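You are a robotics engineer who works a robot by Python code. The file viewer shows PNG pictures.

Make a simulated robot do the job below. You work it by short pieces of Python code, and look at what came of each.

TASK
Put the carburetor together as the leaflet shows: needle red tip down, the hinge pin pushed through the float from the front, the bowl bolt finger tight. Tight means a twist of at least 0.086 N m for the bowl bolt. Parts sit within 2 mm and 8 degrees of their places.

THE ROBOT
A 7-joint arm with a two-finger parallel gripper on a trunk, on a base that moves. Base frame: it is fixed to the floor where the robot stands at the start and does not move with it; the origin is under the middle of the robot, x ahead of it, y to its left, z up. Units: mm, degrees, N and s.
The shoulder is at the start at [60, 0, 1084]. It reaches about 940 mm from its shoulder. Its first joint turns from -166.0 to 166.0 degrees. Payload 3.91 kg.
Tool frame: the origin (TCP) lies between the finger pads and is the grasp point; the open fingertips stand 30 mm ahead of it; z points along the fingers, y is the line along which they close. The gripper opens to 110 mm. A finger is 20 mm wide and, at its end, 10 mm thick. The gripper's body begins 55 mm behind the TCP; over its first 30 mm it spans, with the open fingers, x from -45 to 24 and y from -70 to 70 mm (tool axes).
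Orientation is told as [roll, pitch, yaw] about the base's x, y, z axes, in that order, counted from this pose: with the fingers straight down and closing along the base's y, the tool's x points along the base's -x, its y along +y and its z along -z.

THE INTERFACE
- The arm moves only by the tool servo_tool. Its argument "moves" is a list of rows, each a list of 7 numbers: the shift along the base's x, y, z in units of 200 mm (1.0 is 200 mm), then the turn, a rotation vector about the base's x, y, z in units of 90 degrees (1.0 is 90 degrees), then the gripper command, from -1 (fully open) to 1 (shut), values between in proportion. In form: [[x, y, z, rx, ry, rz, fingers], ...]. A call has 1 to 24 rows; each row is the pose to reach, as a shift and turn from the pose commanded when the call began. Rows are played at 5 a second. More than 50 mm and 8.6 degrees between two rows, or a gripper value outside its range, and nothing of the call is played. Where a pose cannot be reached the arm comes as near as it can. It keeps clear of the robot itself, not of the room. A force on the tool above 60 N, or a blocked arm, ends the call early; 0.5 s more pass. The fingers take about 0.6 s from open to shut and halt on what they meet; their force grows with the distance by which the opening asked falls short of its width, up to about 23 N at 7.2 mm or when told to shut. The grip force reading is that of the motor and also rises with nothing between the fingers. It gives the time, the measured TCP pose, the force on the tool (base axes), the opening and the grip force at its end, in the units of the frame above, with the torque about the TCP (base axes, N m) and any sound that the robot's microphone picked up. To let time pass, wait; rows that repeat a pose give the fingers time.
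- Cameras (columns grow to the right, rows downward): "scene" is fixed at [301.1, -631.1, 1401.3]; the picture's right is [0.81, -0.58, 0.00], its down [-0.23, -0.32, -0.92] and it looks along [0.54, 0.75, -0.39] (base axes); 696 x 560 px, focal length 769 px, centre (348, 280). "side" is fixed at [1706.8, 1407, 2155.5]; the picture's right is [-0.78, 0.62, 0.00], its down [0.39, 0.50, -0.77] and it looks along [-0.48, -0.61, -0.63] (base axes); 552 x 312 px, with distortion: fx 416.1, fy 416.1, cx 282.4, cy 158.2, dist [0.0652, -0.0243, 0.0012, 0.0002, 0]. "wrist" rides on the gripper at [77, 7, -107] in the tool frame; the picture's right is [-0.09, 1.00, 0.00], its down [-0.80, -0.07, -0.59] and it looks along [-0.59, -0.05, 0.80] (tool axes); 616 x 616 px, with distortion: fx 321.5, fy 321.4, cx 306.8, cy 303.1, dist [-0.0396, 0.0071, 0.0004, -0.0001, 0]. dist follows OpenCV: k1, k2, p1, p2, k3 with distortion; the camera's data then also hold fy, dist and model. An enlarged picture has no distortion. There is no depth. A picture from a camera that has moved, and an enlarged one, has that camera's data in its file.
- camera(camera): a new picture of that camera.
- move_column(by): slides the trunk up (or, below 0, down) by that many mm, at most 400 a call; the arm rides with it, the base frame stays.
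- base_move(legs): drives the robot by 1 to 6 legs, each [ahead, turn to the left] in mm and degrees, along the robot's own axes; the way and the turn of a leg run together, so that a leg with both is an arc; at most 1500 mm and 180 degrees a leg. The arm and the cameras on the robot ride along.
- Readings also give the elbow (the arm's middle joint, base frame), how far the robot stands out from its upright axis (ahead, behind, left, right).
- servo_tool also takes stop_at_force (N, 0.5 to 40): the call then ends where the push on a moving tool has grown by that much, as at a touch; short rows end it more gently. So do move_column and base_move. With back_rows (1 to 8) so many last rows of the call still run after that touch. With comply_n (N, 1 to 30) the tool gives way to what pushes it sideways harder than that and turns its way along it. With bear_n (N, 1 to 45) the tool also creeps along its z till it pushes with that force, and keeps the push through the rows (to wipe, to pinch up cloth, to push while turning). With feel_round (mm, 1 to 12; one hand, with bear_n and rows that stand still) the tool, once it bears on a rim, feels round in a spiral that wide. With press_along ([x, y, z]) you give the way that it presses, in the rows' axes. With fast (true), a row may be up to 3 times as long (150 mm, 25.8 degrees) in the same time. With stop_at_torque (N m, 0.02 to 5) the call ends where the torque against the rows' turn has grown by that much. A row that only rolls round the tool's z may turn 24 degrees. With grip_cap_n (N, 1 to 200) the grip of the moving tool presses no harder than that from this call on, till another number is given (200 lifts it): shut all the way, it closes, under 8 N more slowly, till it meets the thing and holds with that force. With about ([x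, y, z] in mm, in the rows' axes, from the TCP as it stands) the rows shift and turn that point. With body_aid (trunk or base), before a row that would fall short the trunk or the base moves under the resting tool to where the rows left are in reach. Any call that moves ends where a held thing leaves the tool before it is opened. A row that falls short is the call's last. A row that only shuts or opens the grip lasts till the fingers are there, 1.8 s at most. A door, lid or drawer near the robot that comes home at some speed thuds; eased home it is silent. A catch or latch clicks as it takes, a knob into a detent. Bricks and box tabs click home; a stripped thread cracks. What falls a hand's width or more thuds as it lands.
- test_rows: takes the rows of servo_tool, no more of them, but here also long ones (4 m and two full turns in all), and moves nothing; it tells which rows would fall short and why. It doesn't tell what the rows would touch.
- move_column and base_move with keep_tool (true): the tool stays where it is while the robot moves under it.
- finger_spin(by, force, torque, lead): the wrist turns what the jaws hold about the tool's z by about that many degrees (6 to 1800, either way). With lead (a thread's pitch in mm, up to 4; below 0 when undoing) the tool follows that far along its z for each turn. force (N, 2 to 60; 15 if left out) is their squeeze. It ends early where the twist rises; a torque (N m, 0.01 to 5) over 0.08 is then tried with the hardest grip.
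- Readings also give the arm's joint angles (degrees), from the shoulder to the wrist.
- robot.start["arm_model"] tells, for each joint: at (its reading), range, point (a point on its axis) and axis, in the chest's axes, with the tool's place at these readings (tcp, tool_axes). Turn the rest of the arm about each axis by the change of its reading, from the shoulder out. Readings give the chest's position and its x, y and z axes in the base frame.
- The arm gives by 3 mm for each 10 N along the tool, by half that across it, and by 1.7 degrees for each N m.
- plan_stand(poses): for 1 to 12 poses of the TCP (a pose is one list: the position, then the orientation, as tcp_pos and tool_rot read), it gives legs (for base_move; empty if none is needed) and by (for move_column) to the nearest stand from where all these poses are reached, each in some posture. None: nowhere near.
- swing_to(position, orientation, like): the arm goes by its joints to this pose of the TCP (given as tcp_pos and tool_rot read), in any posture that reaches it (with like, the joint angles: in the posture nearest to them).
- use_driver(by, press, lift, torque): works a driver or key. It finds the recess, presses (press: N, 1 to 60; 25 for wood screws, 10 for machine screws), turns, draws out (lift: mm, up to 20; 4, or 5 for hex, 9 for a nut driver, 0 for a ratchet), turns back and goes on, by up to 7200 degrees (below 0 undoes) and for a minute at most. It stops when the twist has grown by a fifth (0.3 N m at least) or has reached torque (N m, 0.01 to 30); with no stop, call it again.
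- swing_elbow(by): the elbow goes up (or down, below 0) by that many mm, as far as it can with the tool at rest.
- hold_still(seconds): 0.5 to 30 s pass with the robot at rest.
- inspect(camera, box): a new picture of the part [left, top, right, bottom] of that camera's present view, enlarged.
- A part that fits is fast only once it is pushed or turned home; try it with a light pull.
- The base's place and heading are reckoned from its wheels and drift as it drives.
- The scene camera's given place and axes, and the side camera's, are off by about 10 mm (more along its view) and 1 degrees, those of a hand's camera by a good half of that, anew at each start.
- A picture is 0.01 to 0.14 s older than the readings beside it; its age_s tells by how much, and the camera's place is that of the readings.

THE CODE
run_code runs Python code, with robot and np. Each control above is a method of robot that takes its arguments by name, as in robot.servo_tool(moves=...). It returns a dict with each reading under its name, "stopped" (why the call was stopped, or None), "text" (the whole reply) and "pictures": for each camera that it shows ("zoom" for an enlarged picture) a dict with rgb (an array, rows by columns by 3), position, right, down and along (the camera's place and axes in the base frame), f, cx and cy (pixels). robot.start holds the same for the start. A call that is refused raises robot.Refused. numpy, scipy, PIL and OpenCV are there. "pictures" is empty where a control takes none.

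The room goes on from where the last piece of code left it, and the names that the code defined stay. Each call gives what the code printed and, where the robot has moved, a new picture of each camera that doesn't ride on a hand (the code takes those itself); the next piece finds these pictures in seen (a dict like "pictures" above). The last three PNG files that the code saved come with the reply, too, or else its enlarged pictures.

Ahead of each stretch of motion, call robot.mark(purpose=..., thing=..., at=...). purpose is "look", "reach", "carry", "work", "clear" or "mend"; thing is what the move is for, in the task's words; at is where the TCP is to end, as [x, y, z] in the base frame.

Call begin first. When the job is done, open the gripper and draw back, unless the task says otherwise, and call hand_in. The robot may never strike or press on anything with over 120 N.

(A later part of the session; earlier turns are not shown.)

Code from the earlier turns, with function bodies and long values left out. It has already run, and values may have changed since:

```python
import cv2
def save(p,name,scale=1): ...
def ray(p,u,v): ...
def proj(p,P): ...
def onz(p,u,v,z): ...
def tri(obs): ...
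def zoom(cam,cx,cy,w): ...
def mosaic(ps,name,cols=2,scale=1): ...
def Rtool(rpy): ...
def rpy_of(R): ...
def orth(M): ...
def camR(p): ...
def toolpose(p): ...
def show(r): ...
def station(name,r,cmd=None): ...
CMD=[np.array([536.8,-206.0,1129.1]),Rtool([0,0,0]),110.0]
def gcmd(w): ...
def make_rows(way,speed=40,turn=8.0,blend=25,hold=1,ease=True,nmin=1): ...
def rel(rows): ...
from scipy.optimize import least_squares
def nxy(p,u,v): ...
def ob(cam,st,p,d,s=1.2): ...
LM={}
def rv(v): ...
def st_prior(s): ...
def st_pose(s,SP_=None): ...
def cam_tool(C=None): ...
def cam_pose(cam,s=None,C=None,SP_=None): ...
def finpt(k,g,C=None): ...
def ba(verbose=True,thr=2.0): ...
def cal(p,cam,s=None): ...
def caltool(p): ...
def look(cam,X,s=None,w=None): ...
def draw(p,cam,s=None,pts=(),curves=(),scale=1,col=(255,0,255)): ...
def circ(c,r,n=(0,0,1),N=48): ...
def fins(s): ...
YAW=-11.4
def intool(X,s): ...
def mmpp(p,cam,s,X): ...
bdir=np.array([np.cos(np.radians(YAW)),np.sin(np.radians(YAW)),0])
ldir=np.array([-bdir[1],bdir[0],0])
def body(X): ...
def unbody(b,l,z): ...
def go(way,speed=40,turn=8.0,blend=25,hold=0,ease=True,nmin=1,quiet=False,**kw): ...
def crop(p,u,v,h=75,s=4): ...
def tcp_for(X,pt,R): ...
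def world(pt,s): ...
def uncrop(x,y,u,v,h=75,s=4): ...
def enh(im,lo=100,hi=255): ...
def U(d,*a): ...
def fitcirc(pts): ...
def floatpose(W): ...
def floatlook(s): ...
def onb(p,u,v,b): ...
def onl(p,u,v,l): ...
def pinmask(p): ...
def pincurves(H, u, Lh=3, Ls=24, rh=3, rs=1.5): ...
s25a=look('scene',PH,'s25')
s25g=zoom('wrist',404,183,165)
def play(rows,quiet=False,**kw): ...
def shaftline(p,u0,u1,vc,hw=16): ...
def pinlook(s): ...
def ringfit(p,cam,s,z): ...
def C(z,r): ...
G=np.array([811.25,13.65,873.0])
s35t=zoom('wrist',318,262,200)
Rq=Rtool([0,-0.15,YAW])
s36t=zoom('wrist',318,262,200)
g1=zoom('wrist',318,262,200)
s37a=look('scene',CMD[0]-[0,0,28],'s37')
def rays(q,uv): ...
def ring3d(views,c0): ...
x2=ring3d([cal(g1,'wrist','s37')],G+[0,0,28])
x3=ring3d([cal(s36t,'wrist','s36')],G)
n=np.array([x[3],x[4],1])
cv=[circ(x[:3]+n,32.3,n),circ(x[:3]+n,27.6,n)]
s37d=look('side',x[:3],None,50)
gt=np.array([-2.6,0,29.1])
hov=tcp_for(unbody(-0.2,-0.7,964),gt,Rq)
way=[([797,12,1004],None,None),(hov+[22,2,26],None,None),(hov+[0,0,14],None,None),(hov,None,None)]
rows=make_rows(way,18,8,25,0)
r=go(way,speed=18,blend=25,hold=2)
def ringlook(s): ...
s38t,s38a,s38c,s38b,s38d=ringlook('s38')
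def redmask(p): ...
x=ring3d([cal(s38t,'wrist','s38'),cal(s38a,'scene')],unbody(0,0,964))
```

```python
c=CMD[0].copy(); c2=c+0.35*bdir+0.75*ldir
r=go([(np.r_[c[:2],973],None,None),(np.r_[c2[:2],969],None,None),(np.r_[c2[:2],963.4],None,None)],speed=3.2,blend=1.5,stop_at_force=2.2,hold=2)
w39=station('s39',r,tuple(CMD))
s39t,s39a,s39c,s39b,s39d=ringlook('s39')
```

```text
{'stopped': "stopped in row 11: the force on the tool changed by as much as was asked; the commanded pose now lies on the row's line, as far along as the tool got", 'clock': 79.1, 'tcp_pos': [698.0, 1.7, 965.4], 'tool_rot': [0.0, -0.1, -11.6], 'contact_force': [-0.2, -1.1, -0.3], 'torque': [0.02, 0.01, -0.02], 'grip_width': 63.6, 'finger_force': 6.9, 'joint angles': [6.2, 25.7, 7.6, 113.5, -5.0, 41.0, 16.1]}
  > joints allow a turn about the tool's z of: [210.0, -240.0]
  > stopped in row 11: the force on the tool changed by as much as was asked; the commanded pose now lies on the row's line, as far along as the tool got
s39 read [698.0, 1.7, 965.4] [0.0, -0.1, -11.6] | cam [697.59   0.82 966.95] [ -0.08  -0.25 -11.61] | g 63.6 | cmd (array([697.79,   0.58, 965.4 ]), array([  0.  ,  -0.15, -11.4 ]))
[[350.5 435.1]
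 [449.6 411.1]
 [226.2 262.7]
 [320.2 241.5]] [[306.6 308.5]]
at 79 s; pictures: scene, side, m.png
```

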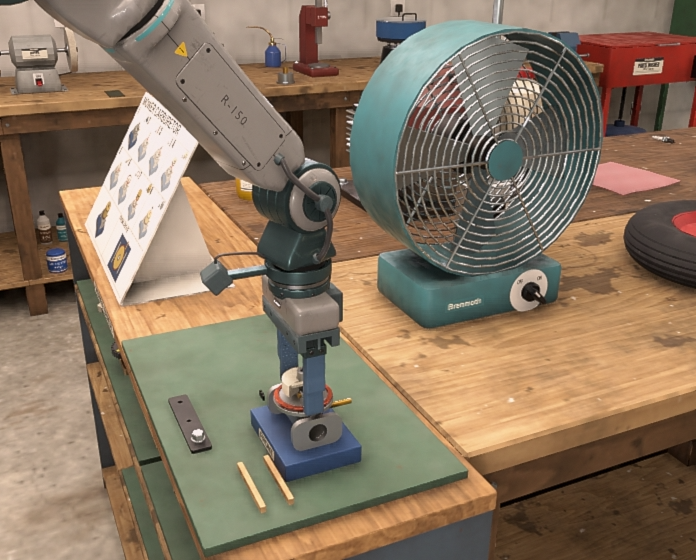

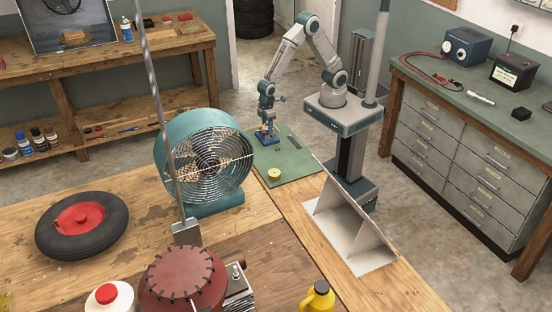

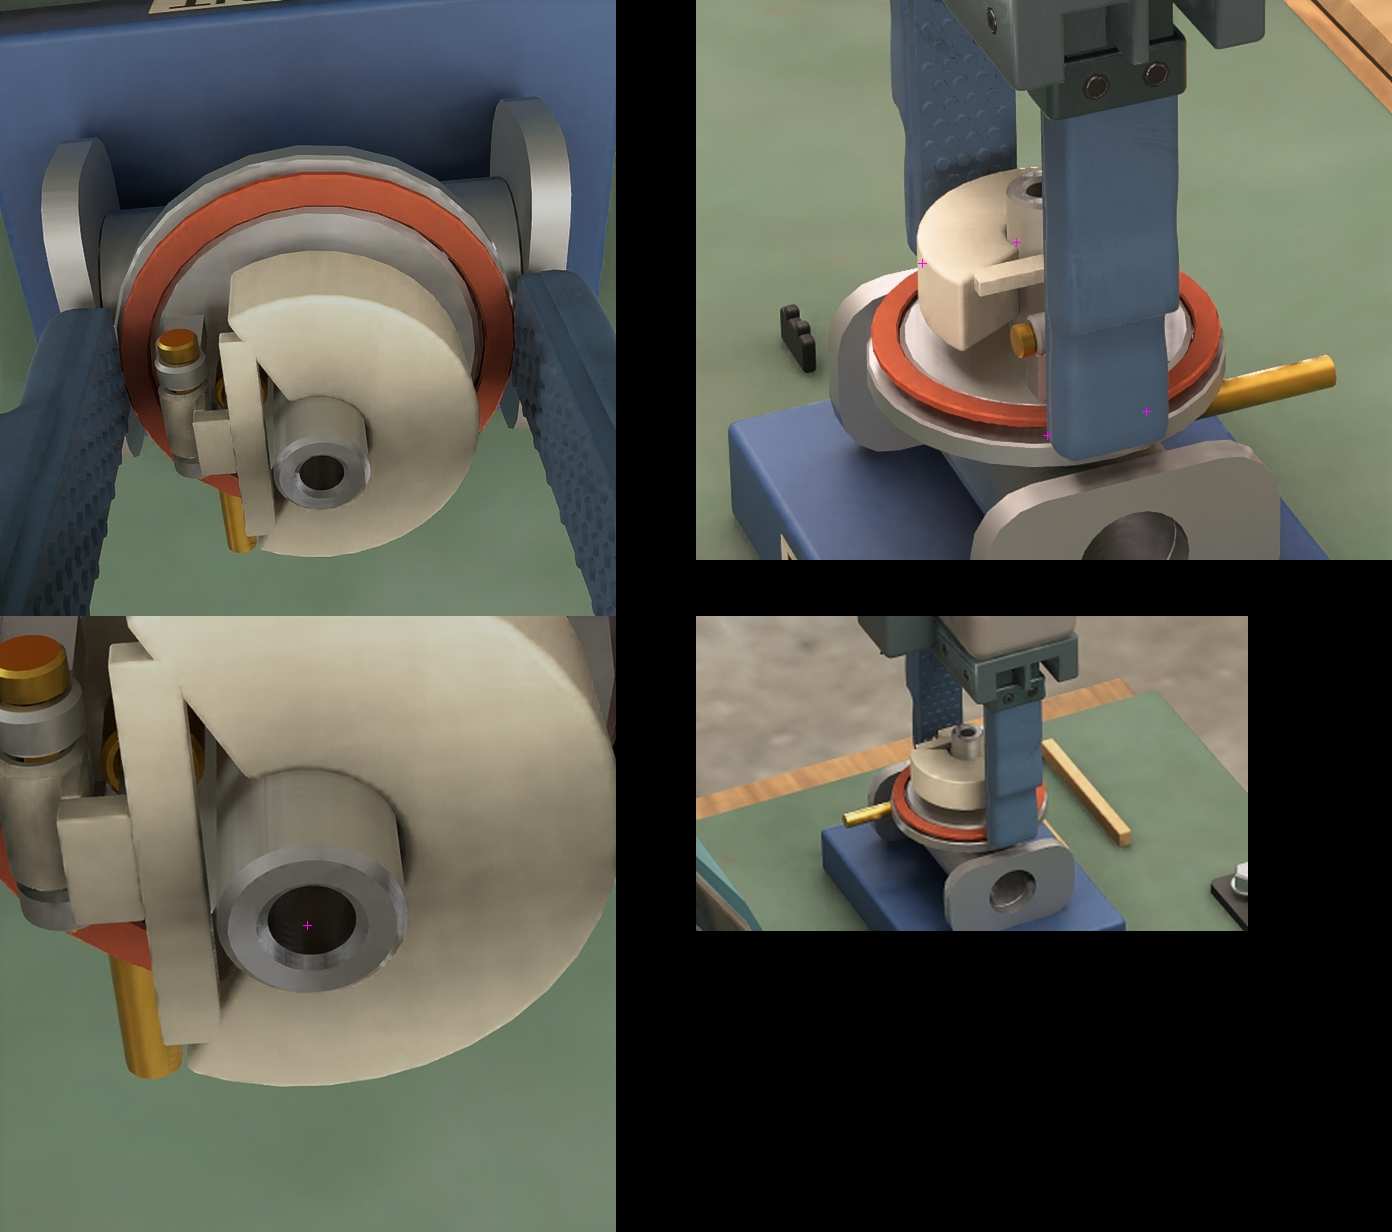

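```python
ob('wrist','s39',s39c,dict(post=(312,311))); ob('scene','s39',s39a,{'F+-':(354,440)},2.5); _=ba(False,2)
x=ring3d([cal(s39t,'wrist','s39'),cal(s39a,'scene')],unbody(0,0,936)); print(body(x[:3]).round(2),intool(x[:3],'s39').round(2),np.degrees(x[3:]).round(1), st_pose('s39')[0]-CMD[0])
x=ring3d([cal(s39a,'scene')],unbody(0,0,936)); print(body(x[:3]).round(2),np.degrees(x[3:]).round(1))
a=zoom('wrist',270,255,102); b=zoom('wrist',360,250,102)
mosaic([a,b,crop(s39a,250,360,100,3),crop(s39a,450,360,100,3)],'m.png')
```

```text
rms 0.5 []
[  0.32   0.24 937.41] [-2.74 -0.11 28.28] [-0.4 -1.4] [0.08666891 0.29334874 0.28301412]
[ -1.39  -4.56 940.6 ] [ 0.  -1.7]
at 79 s; pictures: m.png
```

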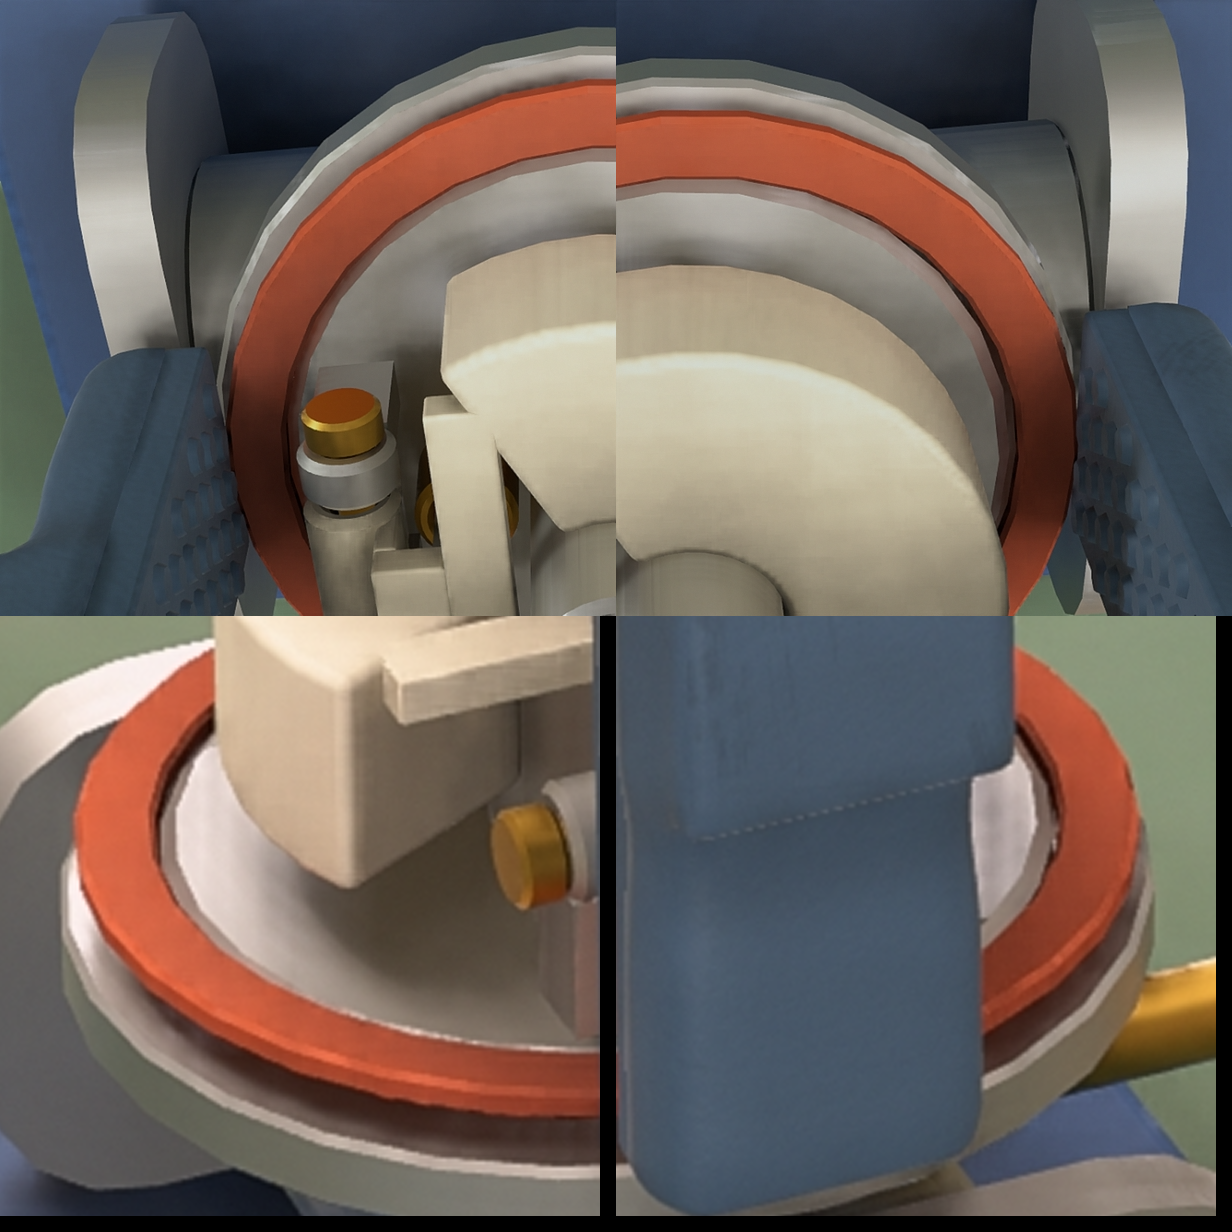

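```python
c=CMD[0]-0.25*bdir-0.3*ldir
r=go([(c+[0,0,-0.2],None,None),(np.r_[c[:2],962.9],None,None)],speed=1.0,blend=.2,stop_at_force=4,hold=1)
w40=station('s40',r,tuple(CMD))
s40a=look('scene',LM['post']-[0,0,20]); a=zoom('wrist',270,255,102); b=zoom('wrist',360,250,102)
mosaic([a,b,crop(s40a,250,360,100,3),crop(s40a,450,360,100,3)],'m.png')
```

```text
{'stopped': None, 'clock': 80.3, 'tcp_pos': [698.1, -0.1, 963.9], 'tool_rot': [0.0, -0.2, -11.6], 'contact_force': [0.3, 0.0, 0.8], 'torque': [-0.03, 0.0, 0.03], 'grip_width': 63.6, 'finger_force': 7.0, 'joint angles': [6.2, 25.8, 7.5, 113.6, -5.0, 40.7, 16.1]}
  > joints allow a turn about the tool's z of: [210.0, -240.0]
s40 read [698.1, -0.1, 963.9] [0.0, -0.2, -11.6] | cam [697.71  -0.03 964.88] [ -0.03  -0.2  -11.65] | g 63.6 | cmd (array([697.49,   0.33, 962.9 ]), array([  0.  ,  -0.15, -11.4 ]))
at 80 s; pictures: scene, side, m.png
```

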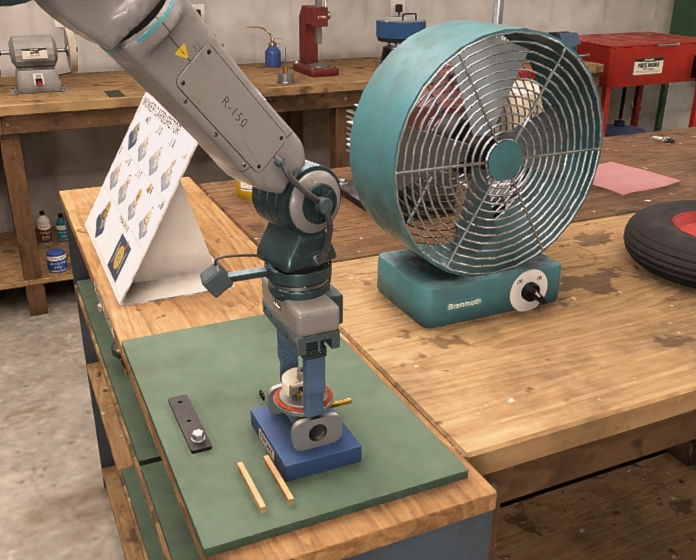

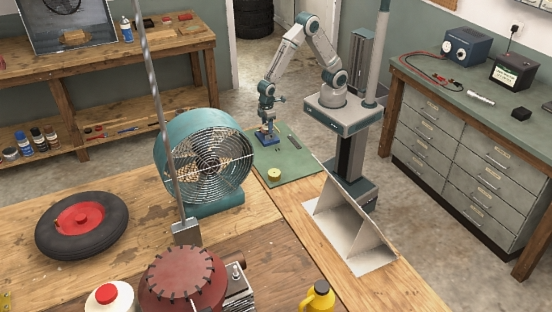

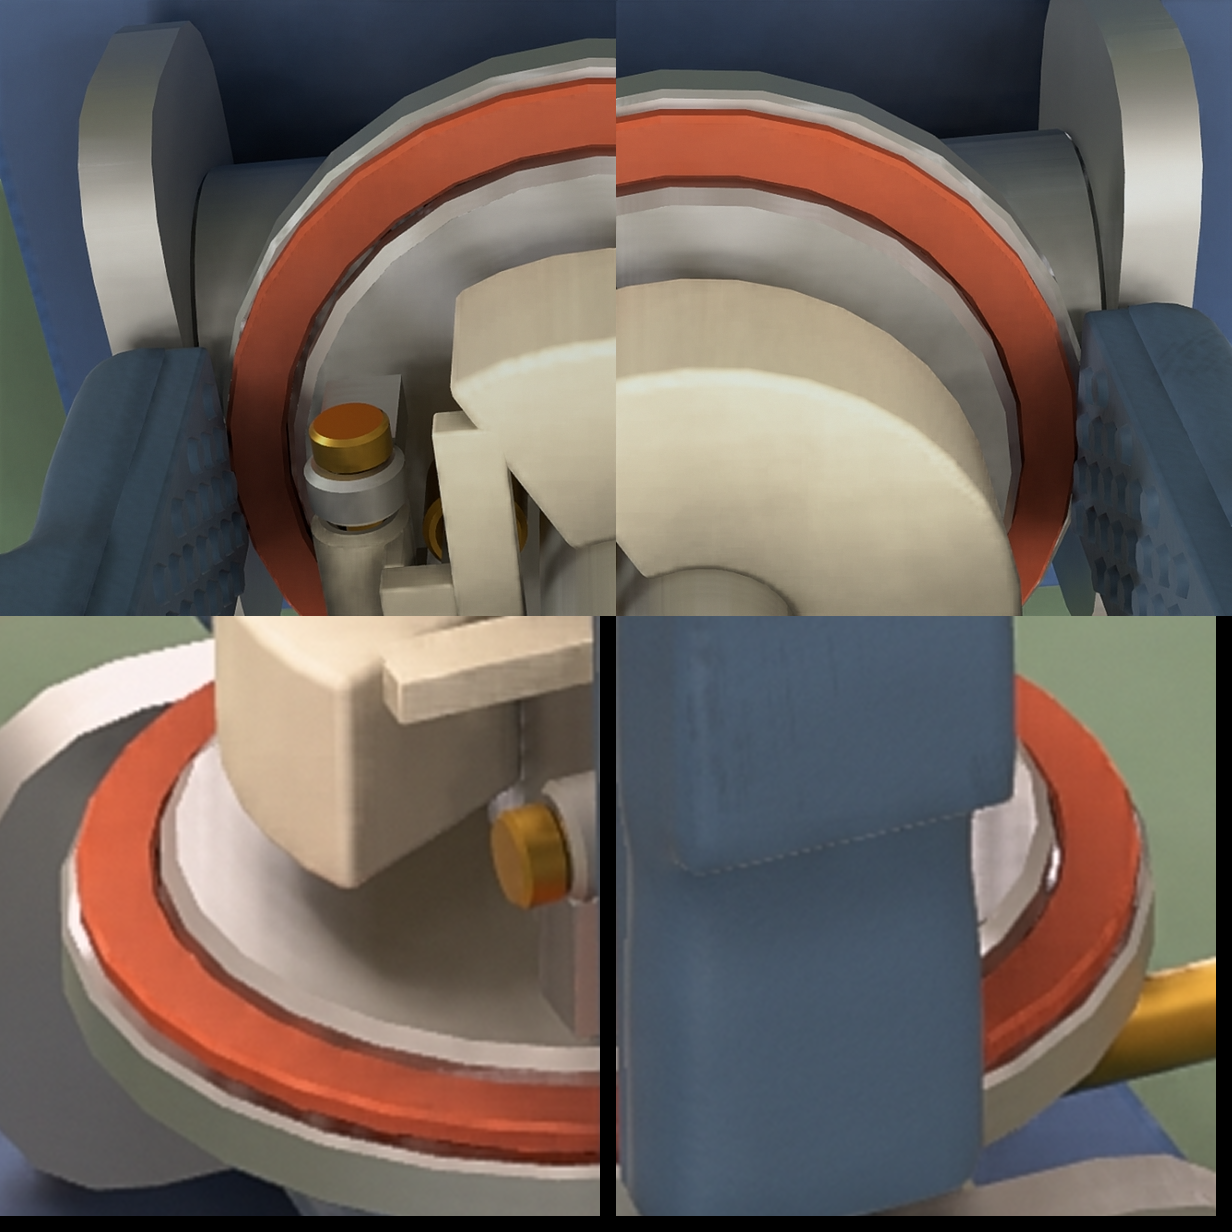

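```python
robot.mark(purpose='clear',thing='gasket',at=(CMD[0]+[0,0,42]).round(1).tolist())
r=go([(CMD[0],None,76)],quiet=True)
B=LM['bowl'].copy()
Rb=Rtool([0,0,YAW])
tg=np.r_[B[:2],914.0]
robot.mark(purpose='reach',thing='bowl',at=tg.round(1).tolist())
way=[(CMD[0]+[0,0,58],Rb,None),(tg+[-10,-17,72],None,None),(tg+[0,0,40],None,None),(tg+[0,0,28],None,None)]
rows=make_rows(way,32,8,18,0); print(robot.test_rows(moves=rel(rows))['text']); print(np.array([body(p) for p,R,g in rows]).round())
r=go(way,speed=32,blend=18,hold=1)
w41=station('s41',r,tuple(CMD))
s41t=zoom('wrist',318,262,200); s41a=look('scene',B,'s41'); s41g=look('scene',LM['post']-[0,0,20])
cv=[circ(B-[0,0,1],30),circ(B-[0,0,33.6],30)]
mosaic([draw(s41t,'wrist','s41',fins('s41')+[B],cv),draw(s41a,'scene','s41',fins('s41')),s41g],'m.png')
print(proj(cal(s41a,'scene'),fins('s41')).round(1),proj(cal(s41t,'wrist','s41'),B).round(1))
```

```text
every row is in reach
[[  -3.   -0.  979.]
 [  -3.   -0. 1005.]
 [   3.   15. 1019.]
 [  13.   45. 1015.]
 [  23.   74. 1011.]
 [  34.  104. 1007.]
 [  44.  133. 1004.]
 [  55.  163. 1000.]
 [  65.  193.  996.]
 [  76.  222.  992.]
 [  86.  252.  988.]
 [  94.  276.  975.]
 [  98.  287.  952.]
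 [  99.  288.  942.]]
{'stopped': None, 'clock': 84.2, 'tcp_pos': [852.3, 262.8, 941.4], 'tool_rot': [-0.1, -0.1, -11.6], 'contact_force': [0.8, 0.3, -0.3], 'torque': [-0.02, 0.02, -0.02], 'grip_width': 76.4, 'finger_force': 0.0, 'joint angles': [-19.4, 55.7, 7.9, 60.9, -7.4, 63.9, 38.8]}
  > joints allow a turn about the tool's z of: [150.0, -230.0]
s41 read [852.3, 262.8, 941.4] [-0.1, -0.1, -11.6] | cam [852.4  264.75 941.22] [ -0.04  -0.24 -11.57] | g 76.4 | cmd (array([853.79, 262.52, 942.  ]), array([  0. ,   0. , -11.4]))
[[360.2 329.3]
 [434.5 315.2]
 [250.8 207.6]
 [321.7 195. ]] [[309.7 335.8]]
at 84 s; pictures: scene, side, m.png
```

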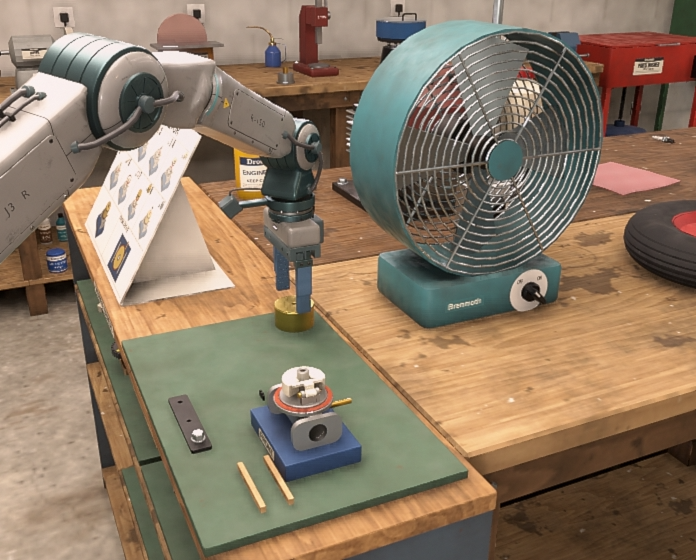

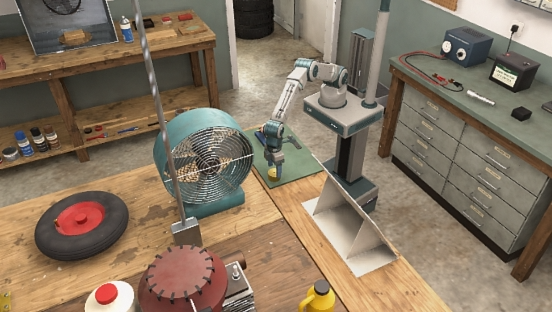

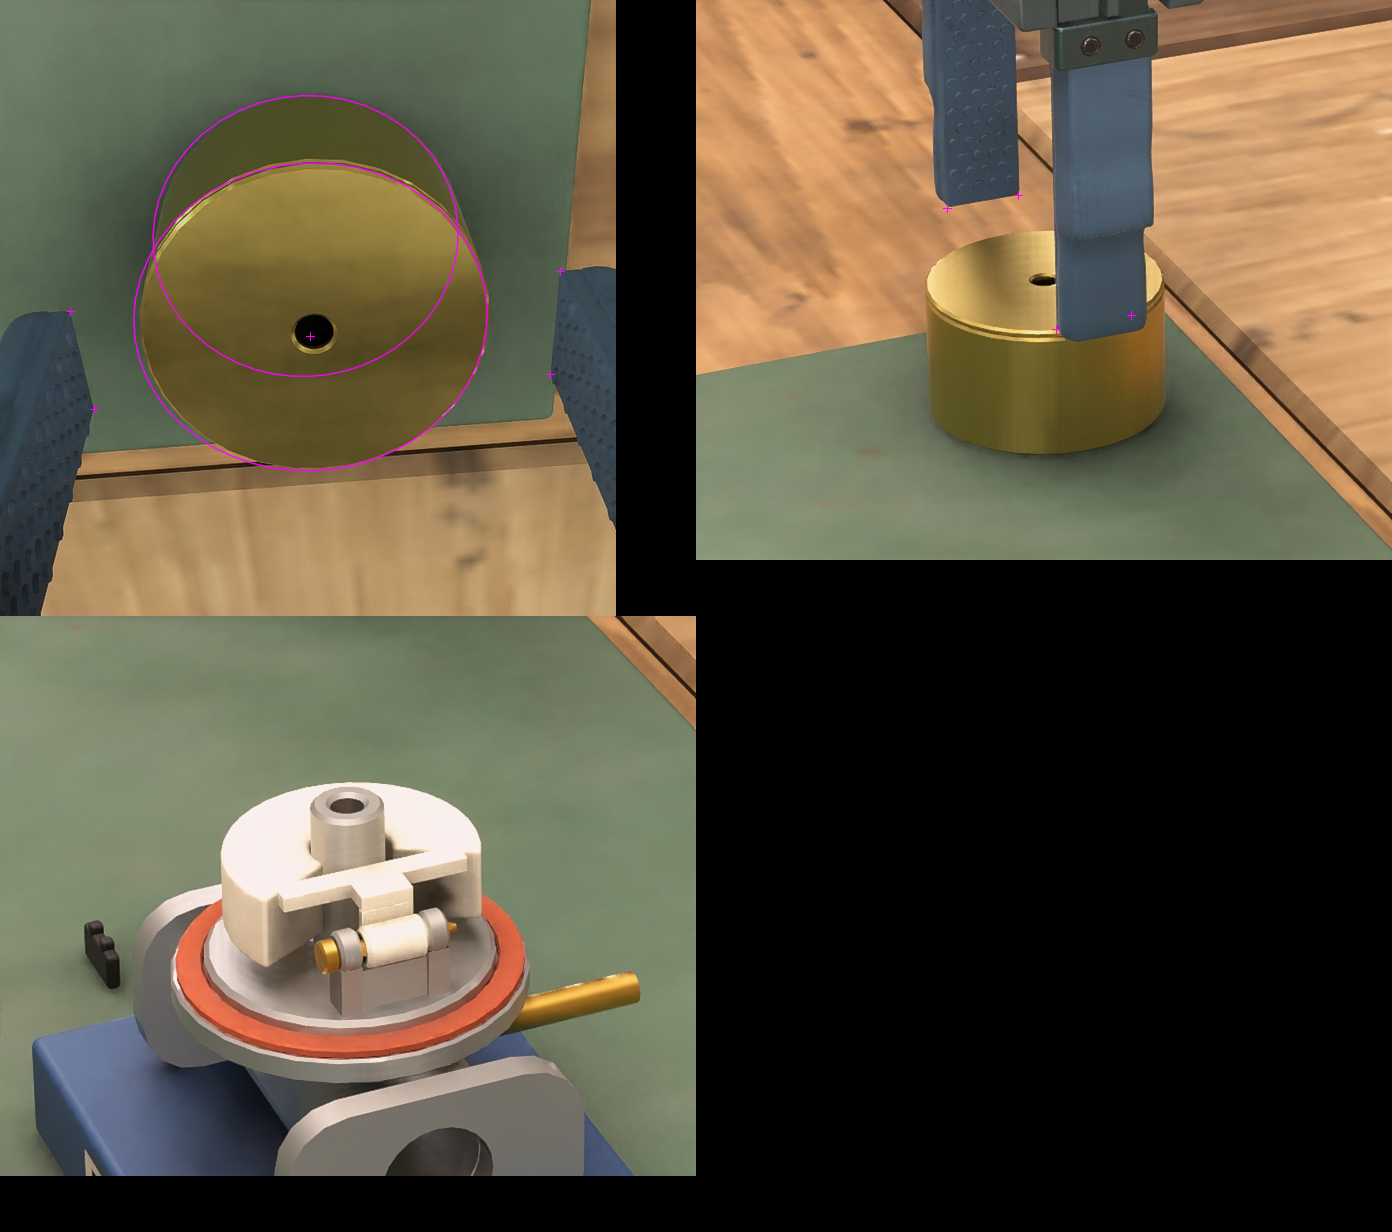

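```python
ob('wrist','s41',s41t,dict(bowl=(314,334))); ob('scene','s41',s41a,{'F++':(252,207),'F-+':(323,194)},2); _=ba(False,2)
B=LM['bowl'].copy(); print(B,intool(B,'s41'))
tg=np.r_[B[:2],914.0]
r=go([(tg+[0,0,18],None,None),(tg,None,68)],speed=12,blend=4)
r=go([(CMD[0],None,0)],grip_cap_n=12)
w42=station('s42',r,tuple(CMD))
g0=zoom('wrist',318,290,200)
robot.mark(purpose='carry',thing='bowl',at=[700.4,0,978])
hov=unbody(0,-0.5,1012)
way=[(tg+[-6,-10,55],None,None),(hov+[26,44,20],None,None),(hov+[0,0,12],None,None),(hov,None,None)]
rows=make_rows(way,26,8,25,0); print(np.array([body(p-[0,0,42]) for p,R,g in rows]).round())
mosaic([g0],'m.png',1)
```

```text
rms 0.49 []
[854.06866337 262.99937258 905.73854598] [-1.57899529 -0.17562696 35.73053426]
{'stopped': None, 'clock': 85.5, 'tcp_pos': [852.8, 263.6, 913.6], 'tool_rot': [0.0, -0.1, -11.6], 'contact_force': [0.2, 0.1, 1.1], 'torque': [0.02, 0.03, 0.0], 'grip_width': 69.6, 'finger_force': 0.0, 'joint angles': [-19.5, 57.8, 7.6, 61.2, -7.5, 61.3, 38.9]}
  > joints allow a turn about the tool's z of: [160.0, -230.0]
{'stopped': None, 'clock': 86.2, 'tcp_pos': [853.0, 263.8, 913.5], 'tool_rot': [-0.1, -0.1, -11.6], 'contact_force': [-0.2, -0.1, 0.4], 'torque': [0.03, 0.04, -0.02], 'grip_width': 58.4, 'finger_force': 8.6, 'joint angles': [-19.5, 57.9, 7.6, 61.1, -7.5, 61.4, 38.9]}
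  > mean force: [-0.18, -0.22, -0.15]
  > joints allow a turn about the tool's z of: [160.0, -230.0]
s42 read [853.0, 263.8, 913.5] [-0.1, -0.1, -11.6] | cam [853.89 264.03 913.83] [ -0.17  -0.15 -11.59] | g 58.4 | cmd (array([854.07, 263.  , 914.  ]), array([  0. ,   0. , -11.4]))
[[ 98. 286. 884.]
 [ 96. 281. 906.]
 [ 93. 270. 925.]
 [ 86. 250. 934.]
 [ 78. 227. 941.]
 [ 70. 204. 947.]
 [ 62. 180. 954.]
 [ 54. 157. 960.]
 [ 46. 133. 967.]
 [ 38. 110. 973.]
 [ 30.  87. 979.]
 [ 22.  63. 986.]
 [ 14.  39. 988.]
 [  5.  13. 984.]
 [  0.  -0. 978.]
 [ -0.  -1. 970.]]
at 86 s; pictures: scene, side, m.png
```

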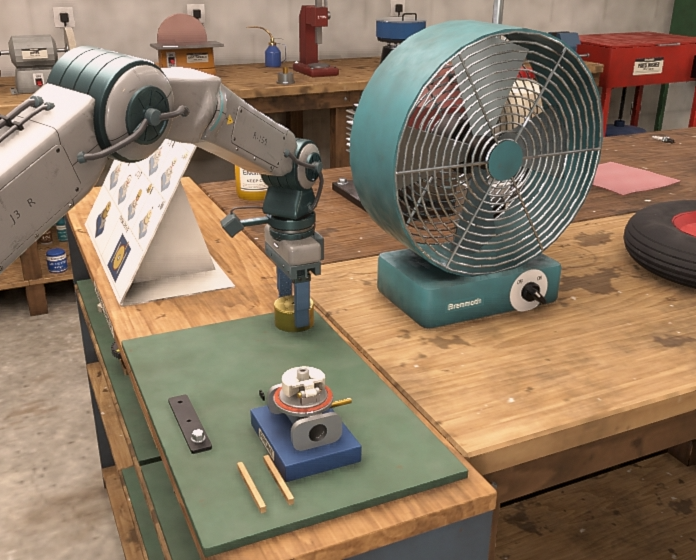

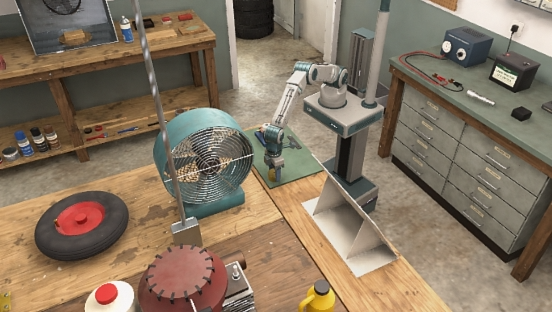

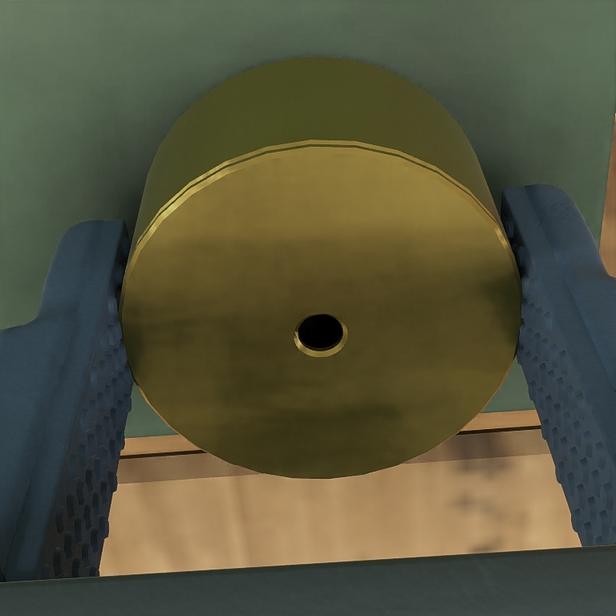

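```python
o,d=ray(caltool(g0),320.5,335); bt=o+d*(8.0-o[2])/d[2]; print(bt)
hov=tcp_for(unbody(0,-0.4,1004),bt,Rb)
way=[(tg+[-6,-10,55],None,None),(hov+[26,44,20],None,None),(hov+[0,0,12],None,None),(hov,None,None)]
r=go(way,speed=26,blend=25,hold=2)
w43=station('s43',r,tuple(CMD))
def bowllook(s):
    t=zoom('wrist',318,290,200); a=look('scene',LM['post']+[0,0,-2],s); b=look('wrist',LM['bolt'],s); f=zoom('wrist',316,215,170); d=look('side',LM['post'],None,46)
    X=world(bt,s)
    mosaic([t,draw(a,'scene',s,[X]),draw(f,'wrist',s,curves=[C(935.5,32.3),C(933.5,33.5)]),draw(b,'wrist',s,[LM['bolt']])],'m.png')
    print(proj(cal(a,'scene'),X).round(1),proj(cal(b,'wrist',s),LM['bolt']).round(1))
    return t,a,b,f,d
s43t,s43a,s43b,s43f,s43d=bowllook('s43')
```

```text
[-0.11298879 -0.03392147  8.        ]
{'stopped': None, 'clock': 89.9, 'tcp_pos': [700.3, -0.8, 1013.0], 'tool_rot': [-0.1, -0.1, -11.6], 'contact_force': [-0.1, 0.2, -0.8], 'torque': [0.01, 0.01, -0.01], 'grip_width': 58.4, 'finger_force': 11.6, 'joint angles': [6.7, 21.4, 8.0, 110.8, -4.1, 48.0, 15.2]}
  > mean force: [0.29, -0.27, -0.64]
  > joints allow a turn about the tool's z of: [210.0, -240.0]
s43 read [700.3, -0.8, 1013.0] [-0.1, -0.1, -11.6] | cam [ 699.11   -1.94 1012.97] [ -0.11  -0.04 -11.6 ] | g 58.4 | cmd (array([ 700.09,   -0.33, 1012.  ]), array([  0. ,   0. , -11.4]))
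[[345.5  94.3]] [[307.2  18.6]]
at 90 s; pictures: scene, side, m.png
```

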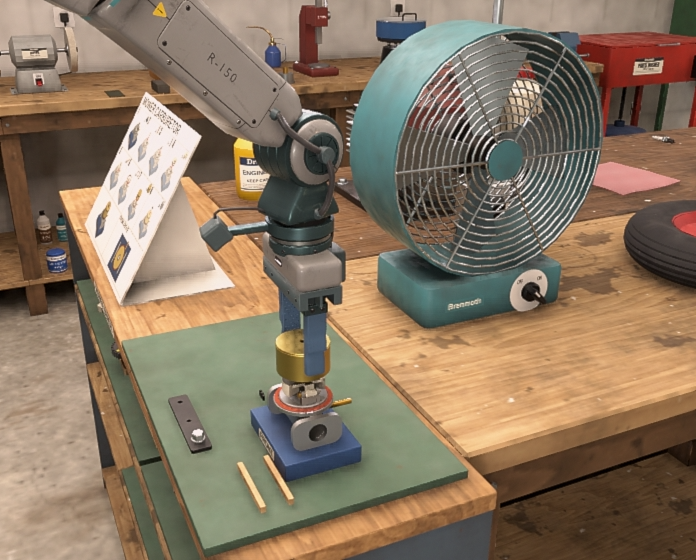

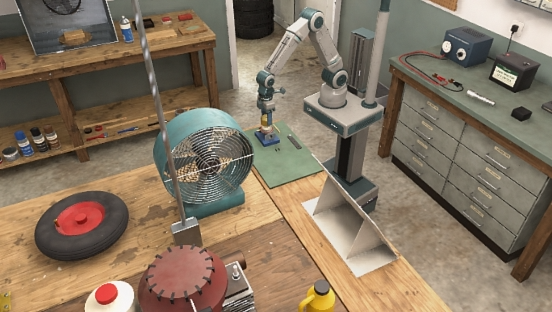

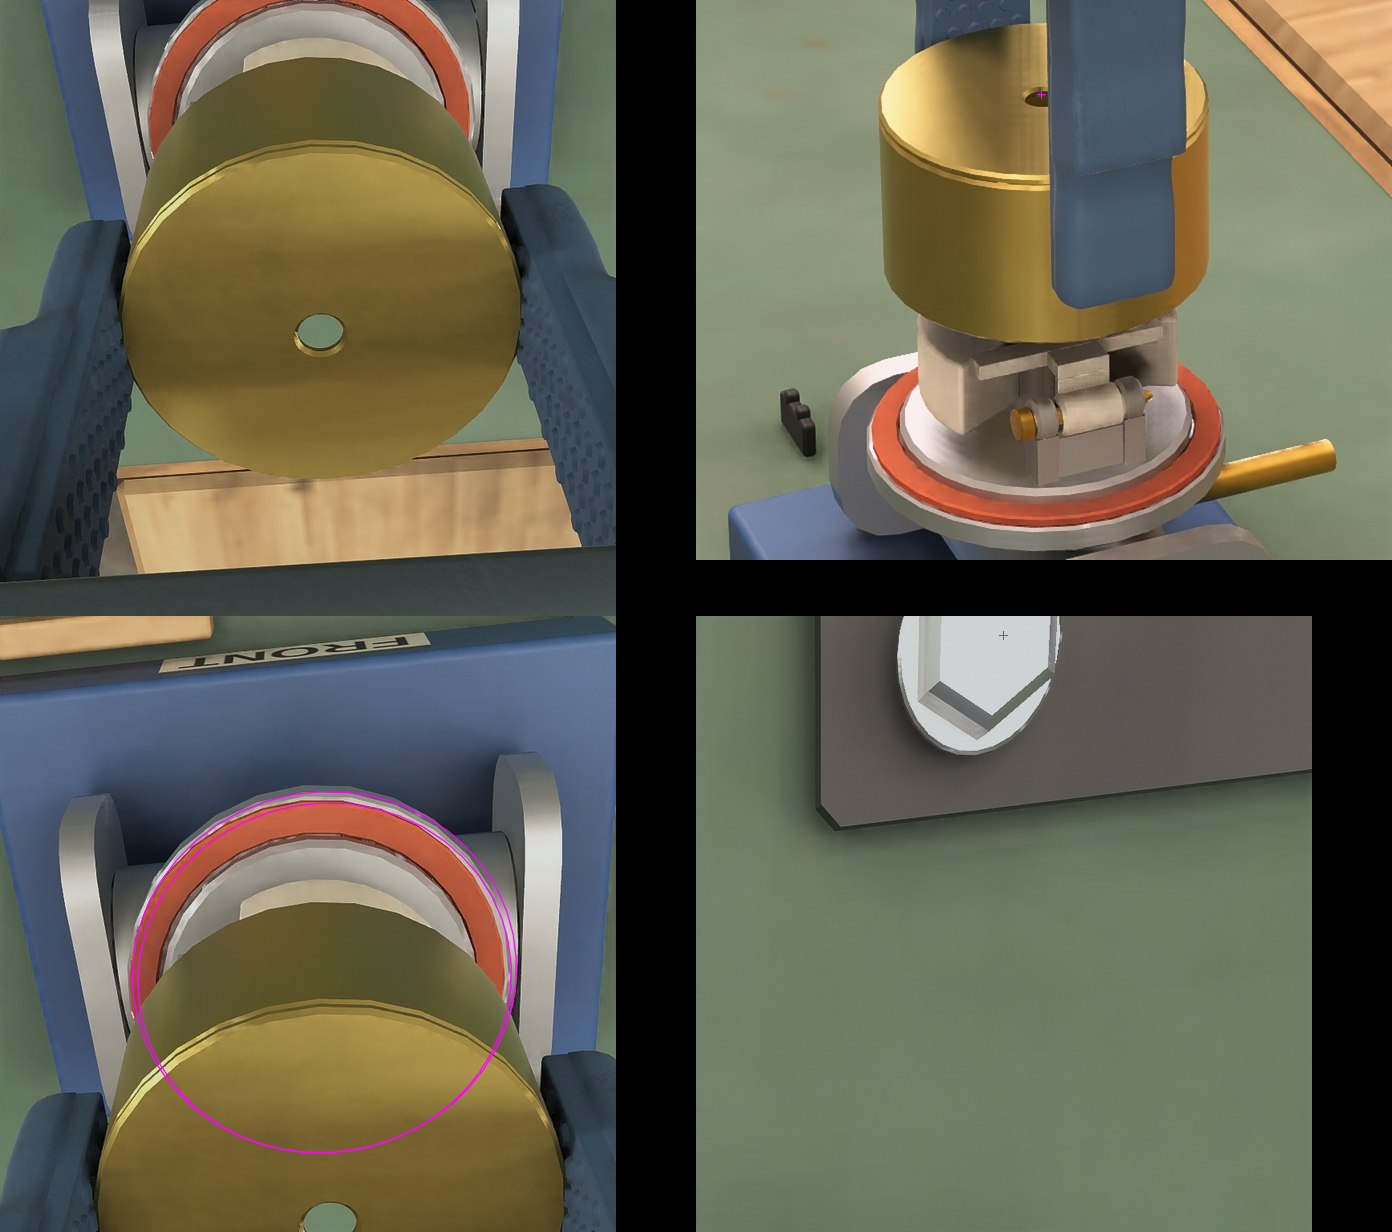

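```python
c=CMD[0]-0.15*bdir
r=go([(np.r_[c[:2],987],None,None),(np.r_[(c+0.25*ldir)[:2],981.5],None,None)],speed=4.6,blend=2,stop_at_force=3)
w44=station('s44',r,tuple(CMD))
s44a=look('scene',LM['post']+[0,0,-20]); s44f=zoom('wrist',316,235,170); s44t=zoom('wrist',318,290,200)
mosaic([crop(s44a,350,300,200,3)],'m.png',1); mosaic([crop(s44f,308,308,300,2)[100:900]],'n.png',1)
```

```text
{'stopped': None, 'clock': 92.0, 'tcp_pos': [699.4, 0.9, 982.9], 'tool_rot': [-0.1, -0.1, -11.6], 'contact_force': [0.3, 0.1, 0.0], 'torque': [0.01, 0.03, 0.01], 'grip_width': 58.4, 'finger_force': 11.8, 'joint angles': [6.2, 24.2, 7.6, 112.3, -4.7, 43.8, 15.8]}
  > joints allow a turn about the tool's z of: [210.0, -240.0]
s44 read [699.4, 0.9, 982.9] [-0.1, -0.1, -11.6] | cam [699.81   0.99 983.75] [ -0.16  -0.17 -11.62] | g 58.4 | cmd (array([699.99,  -0.05, 981.5 ]), array([  0. ,   0. , -11.4]))
at 92 s; pictures: scene, side, m.png, n.png
```

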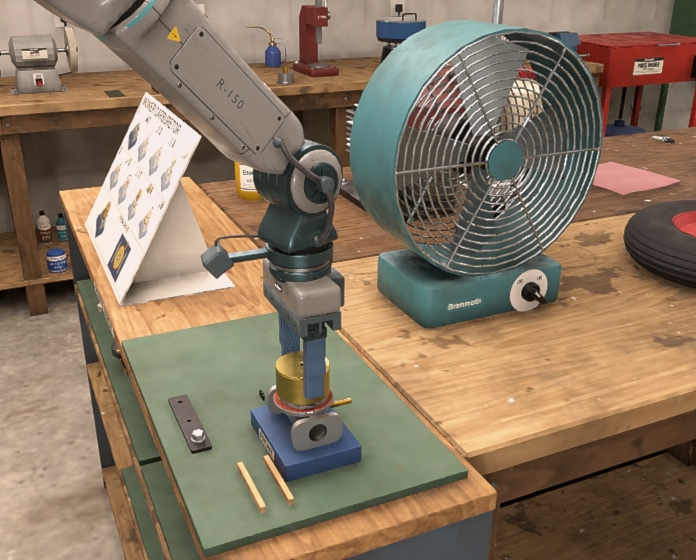

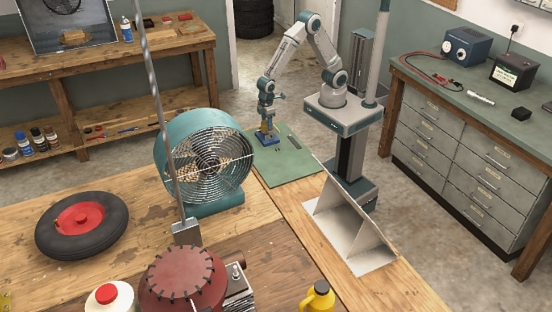

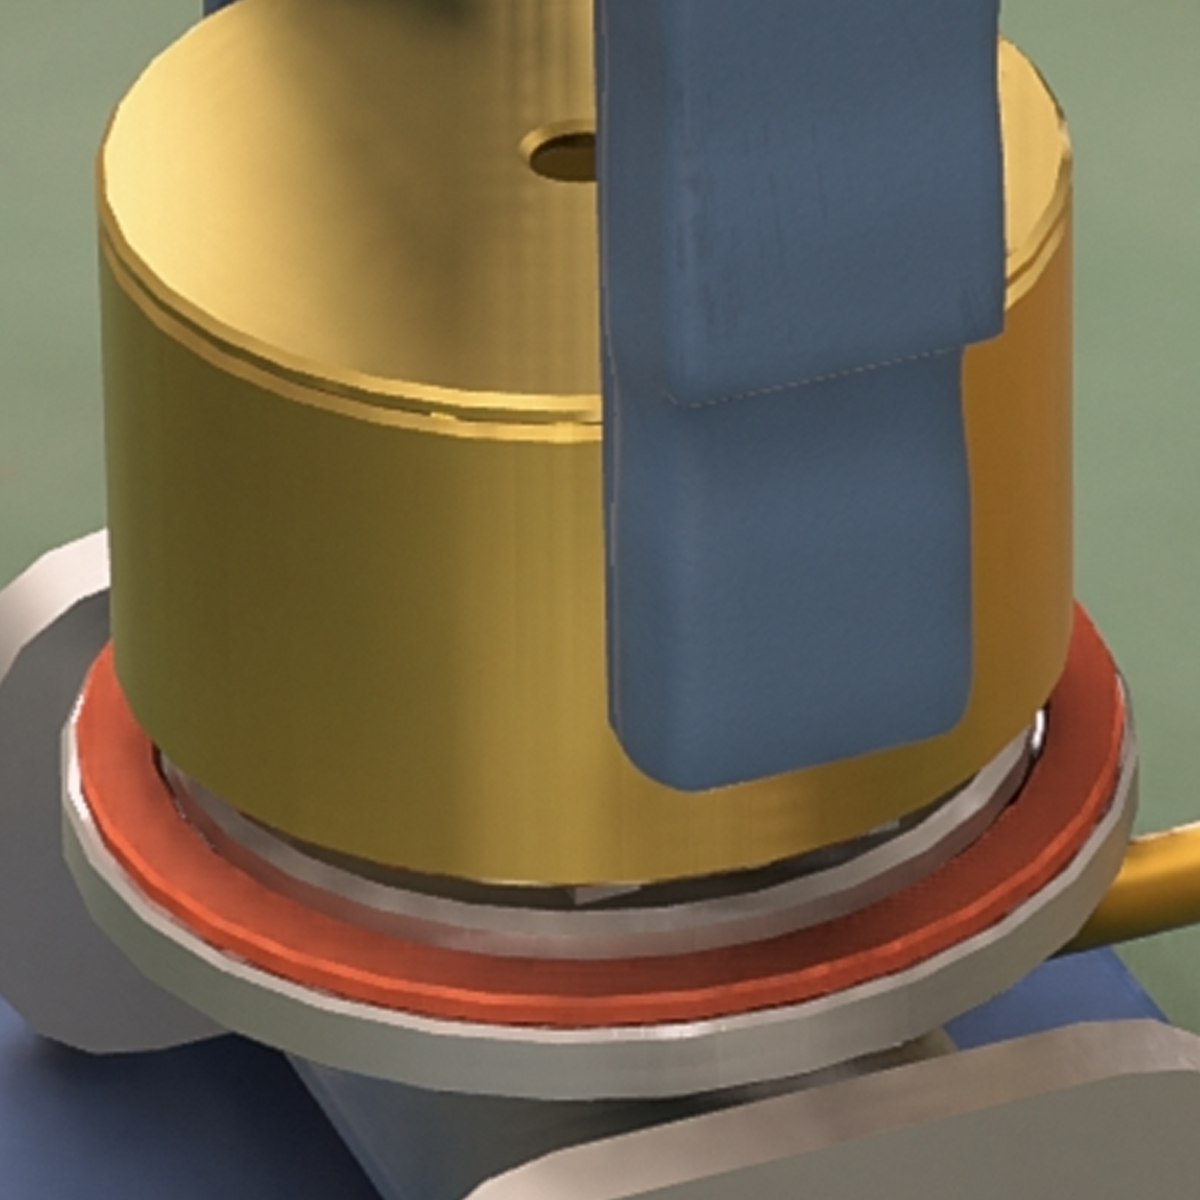

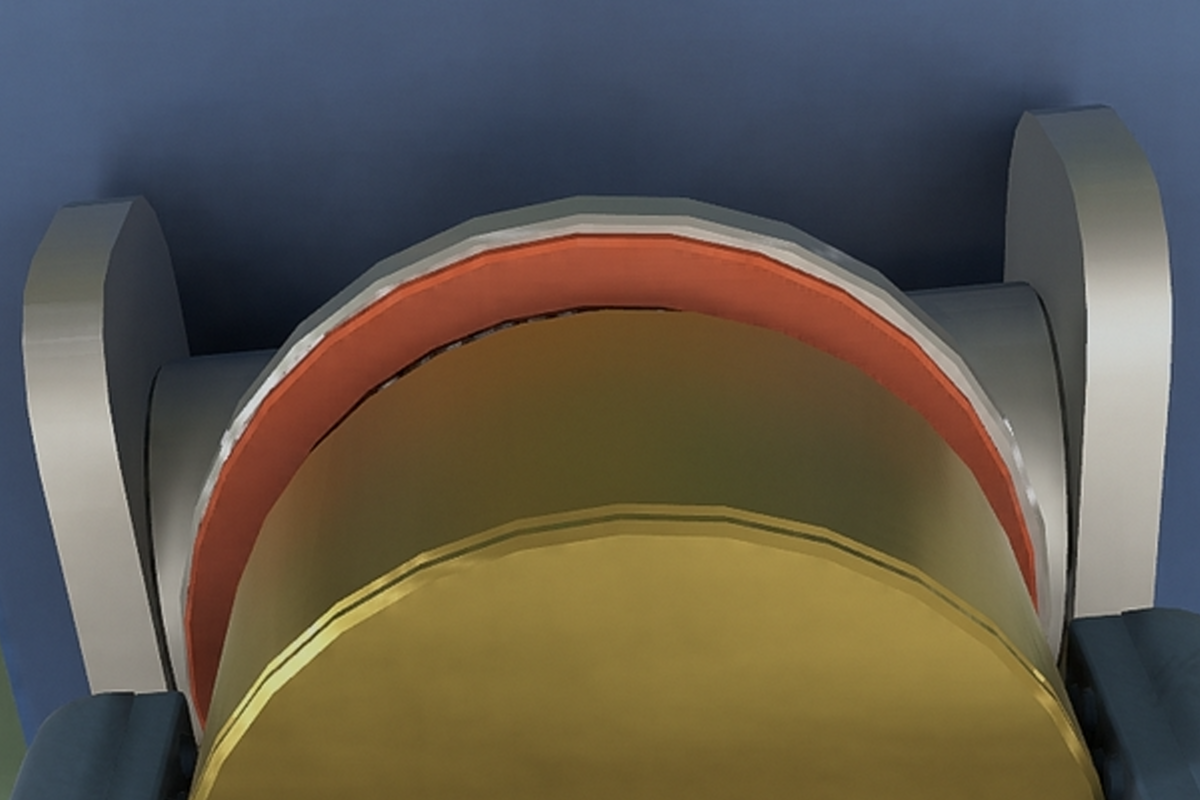

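```python
q=caltool(s44f)
def toolz(q,u,v,z):
    o,d=ray(q,u,v); return o+d*(z-o[2])/d[2]
zt=982.3-930.3
A=[toolz(q,*uncrop(x,y+100,308,308,300,2),zt) for x,y in [(60,548),(92,690),(1163,470),(1155,608)]]
print(np.round(A,2),np.mean(A,0))
yc=np.mean(A,0)[1]; dl=-yc+bt[1]; db=(-0.42+0.354*dl)/0.935; print('bowl offset b,l',db,dl)
```

```text
[[ 10.92 -42.    52.  ]
 [ -1.32 -42.06  52.  ]
 [  9.71  40.91  52.  ]
 [ -1.68  41.1   52.  ]] [ 4.40680941 -0.51011232 52.        ]
bowl offset b,l -0.2689074240353678 0.4761908432964155
at 92 s; pictures: none, as the robot has not moved
```

```python
c=CMD[0]+0.25*bdir-0.4*ldir
r=go([(c+[0,0,-1],None,None),(np.r_[c[:2],975.6],None,None)],speed=1.5,blend=.3,stop_at_force=4,hold=1)
w45=station('s45',r,tuple(CMD))
s45a=look('scene',LM['post']+[0,0,-20]); s45f=zoom('wrist',316,235,170); s45t=zoom('wrist',322,300,102)
mosaic([crop(s45a,350,300,200,2),s45f,s45t],'m.png',2)
```

```text
{'stopped': "stopped in row 6: the force on the tool changed by as much as was asked; the commanded pose now lies on the row's line, as far along as the tool got", 'clock': 93.8, 'tcp_pos': [698.8, 0.8, 978.4], 'tool_rot': [-0.1, -0.1, -11.6], 'contact_force': [0.3, -0.3, -0.6], 'torque': [-0.02, -0.05, 0.02], 'grip_width': 58.4, 'finger_force': 11.9, 'joint angles': [6.2, 24.7, 7.5, 112.5, -4.7, 43.0, 15.8]}
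  > joints allow a turn about the tool's z of: [210.0, -240.0]
  > stopped in row 6: the force on the tool changed by as much as was asked; the commanded pose now lies on the row's line, as far along as the tool got
s45 read [698.8, 0.8, 978.4] [-0.1, -0.1, -11.6] | cam [700.16   0.12 978.88] [ -0.09  -0.2  -11.69] | g 58.4 | cmd (array([700.15,  -0.49, 978.4 ]), array([  0. ,   0. , -11.4]))
at 94 s; pictures: scene, side, m.png
```

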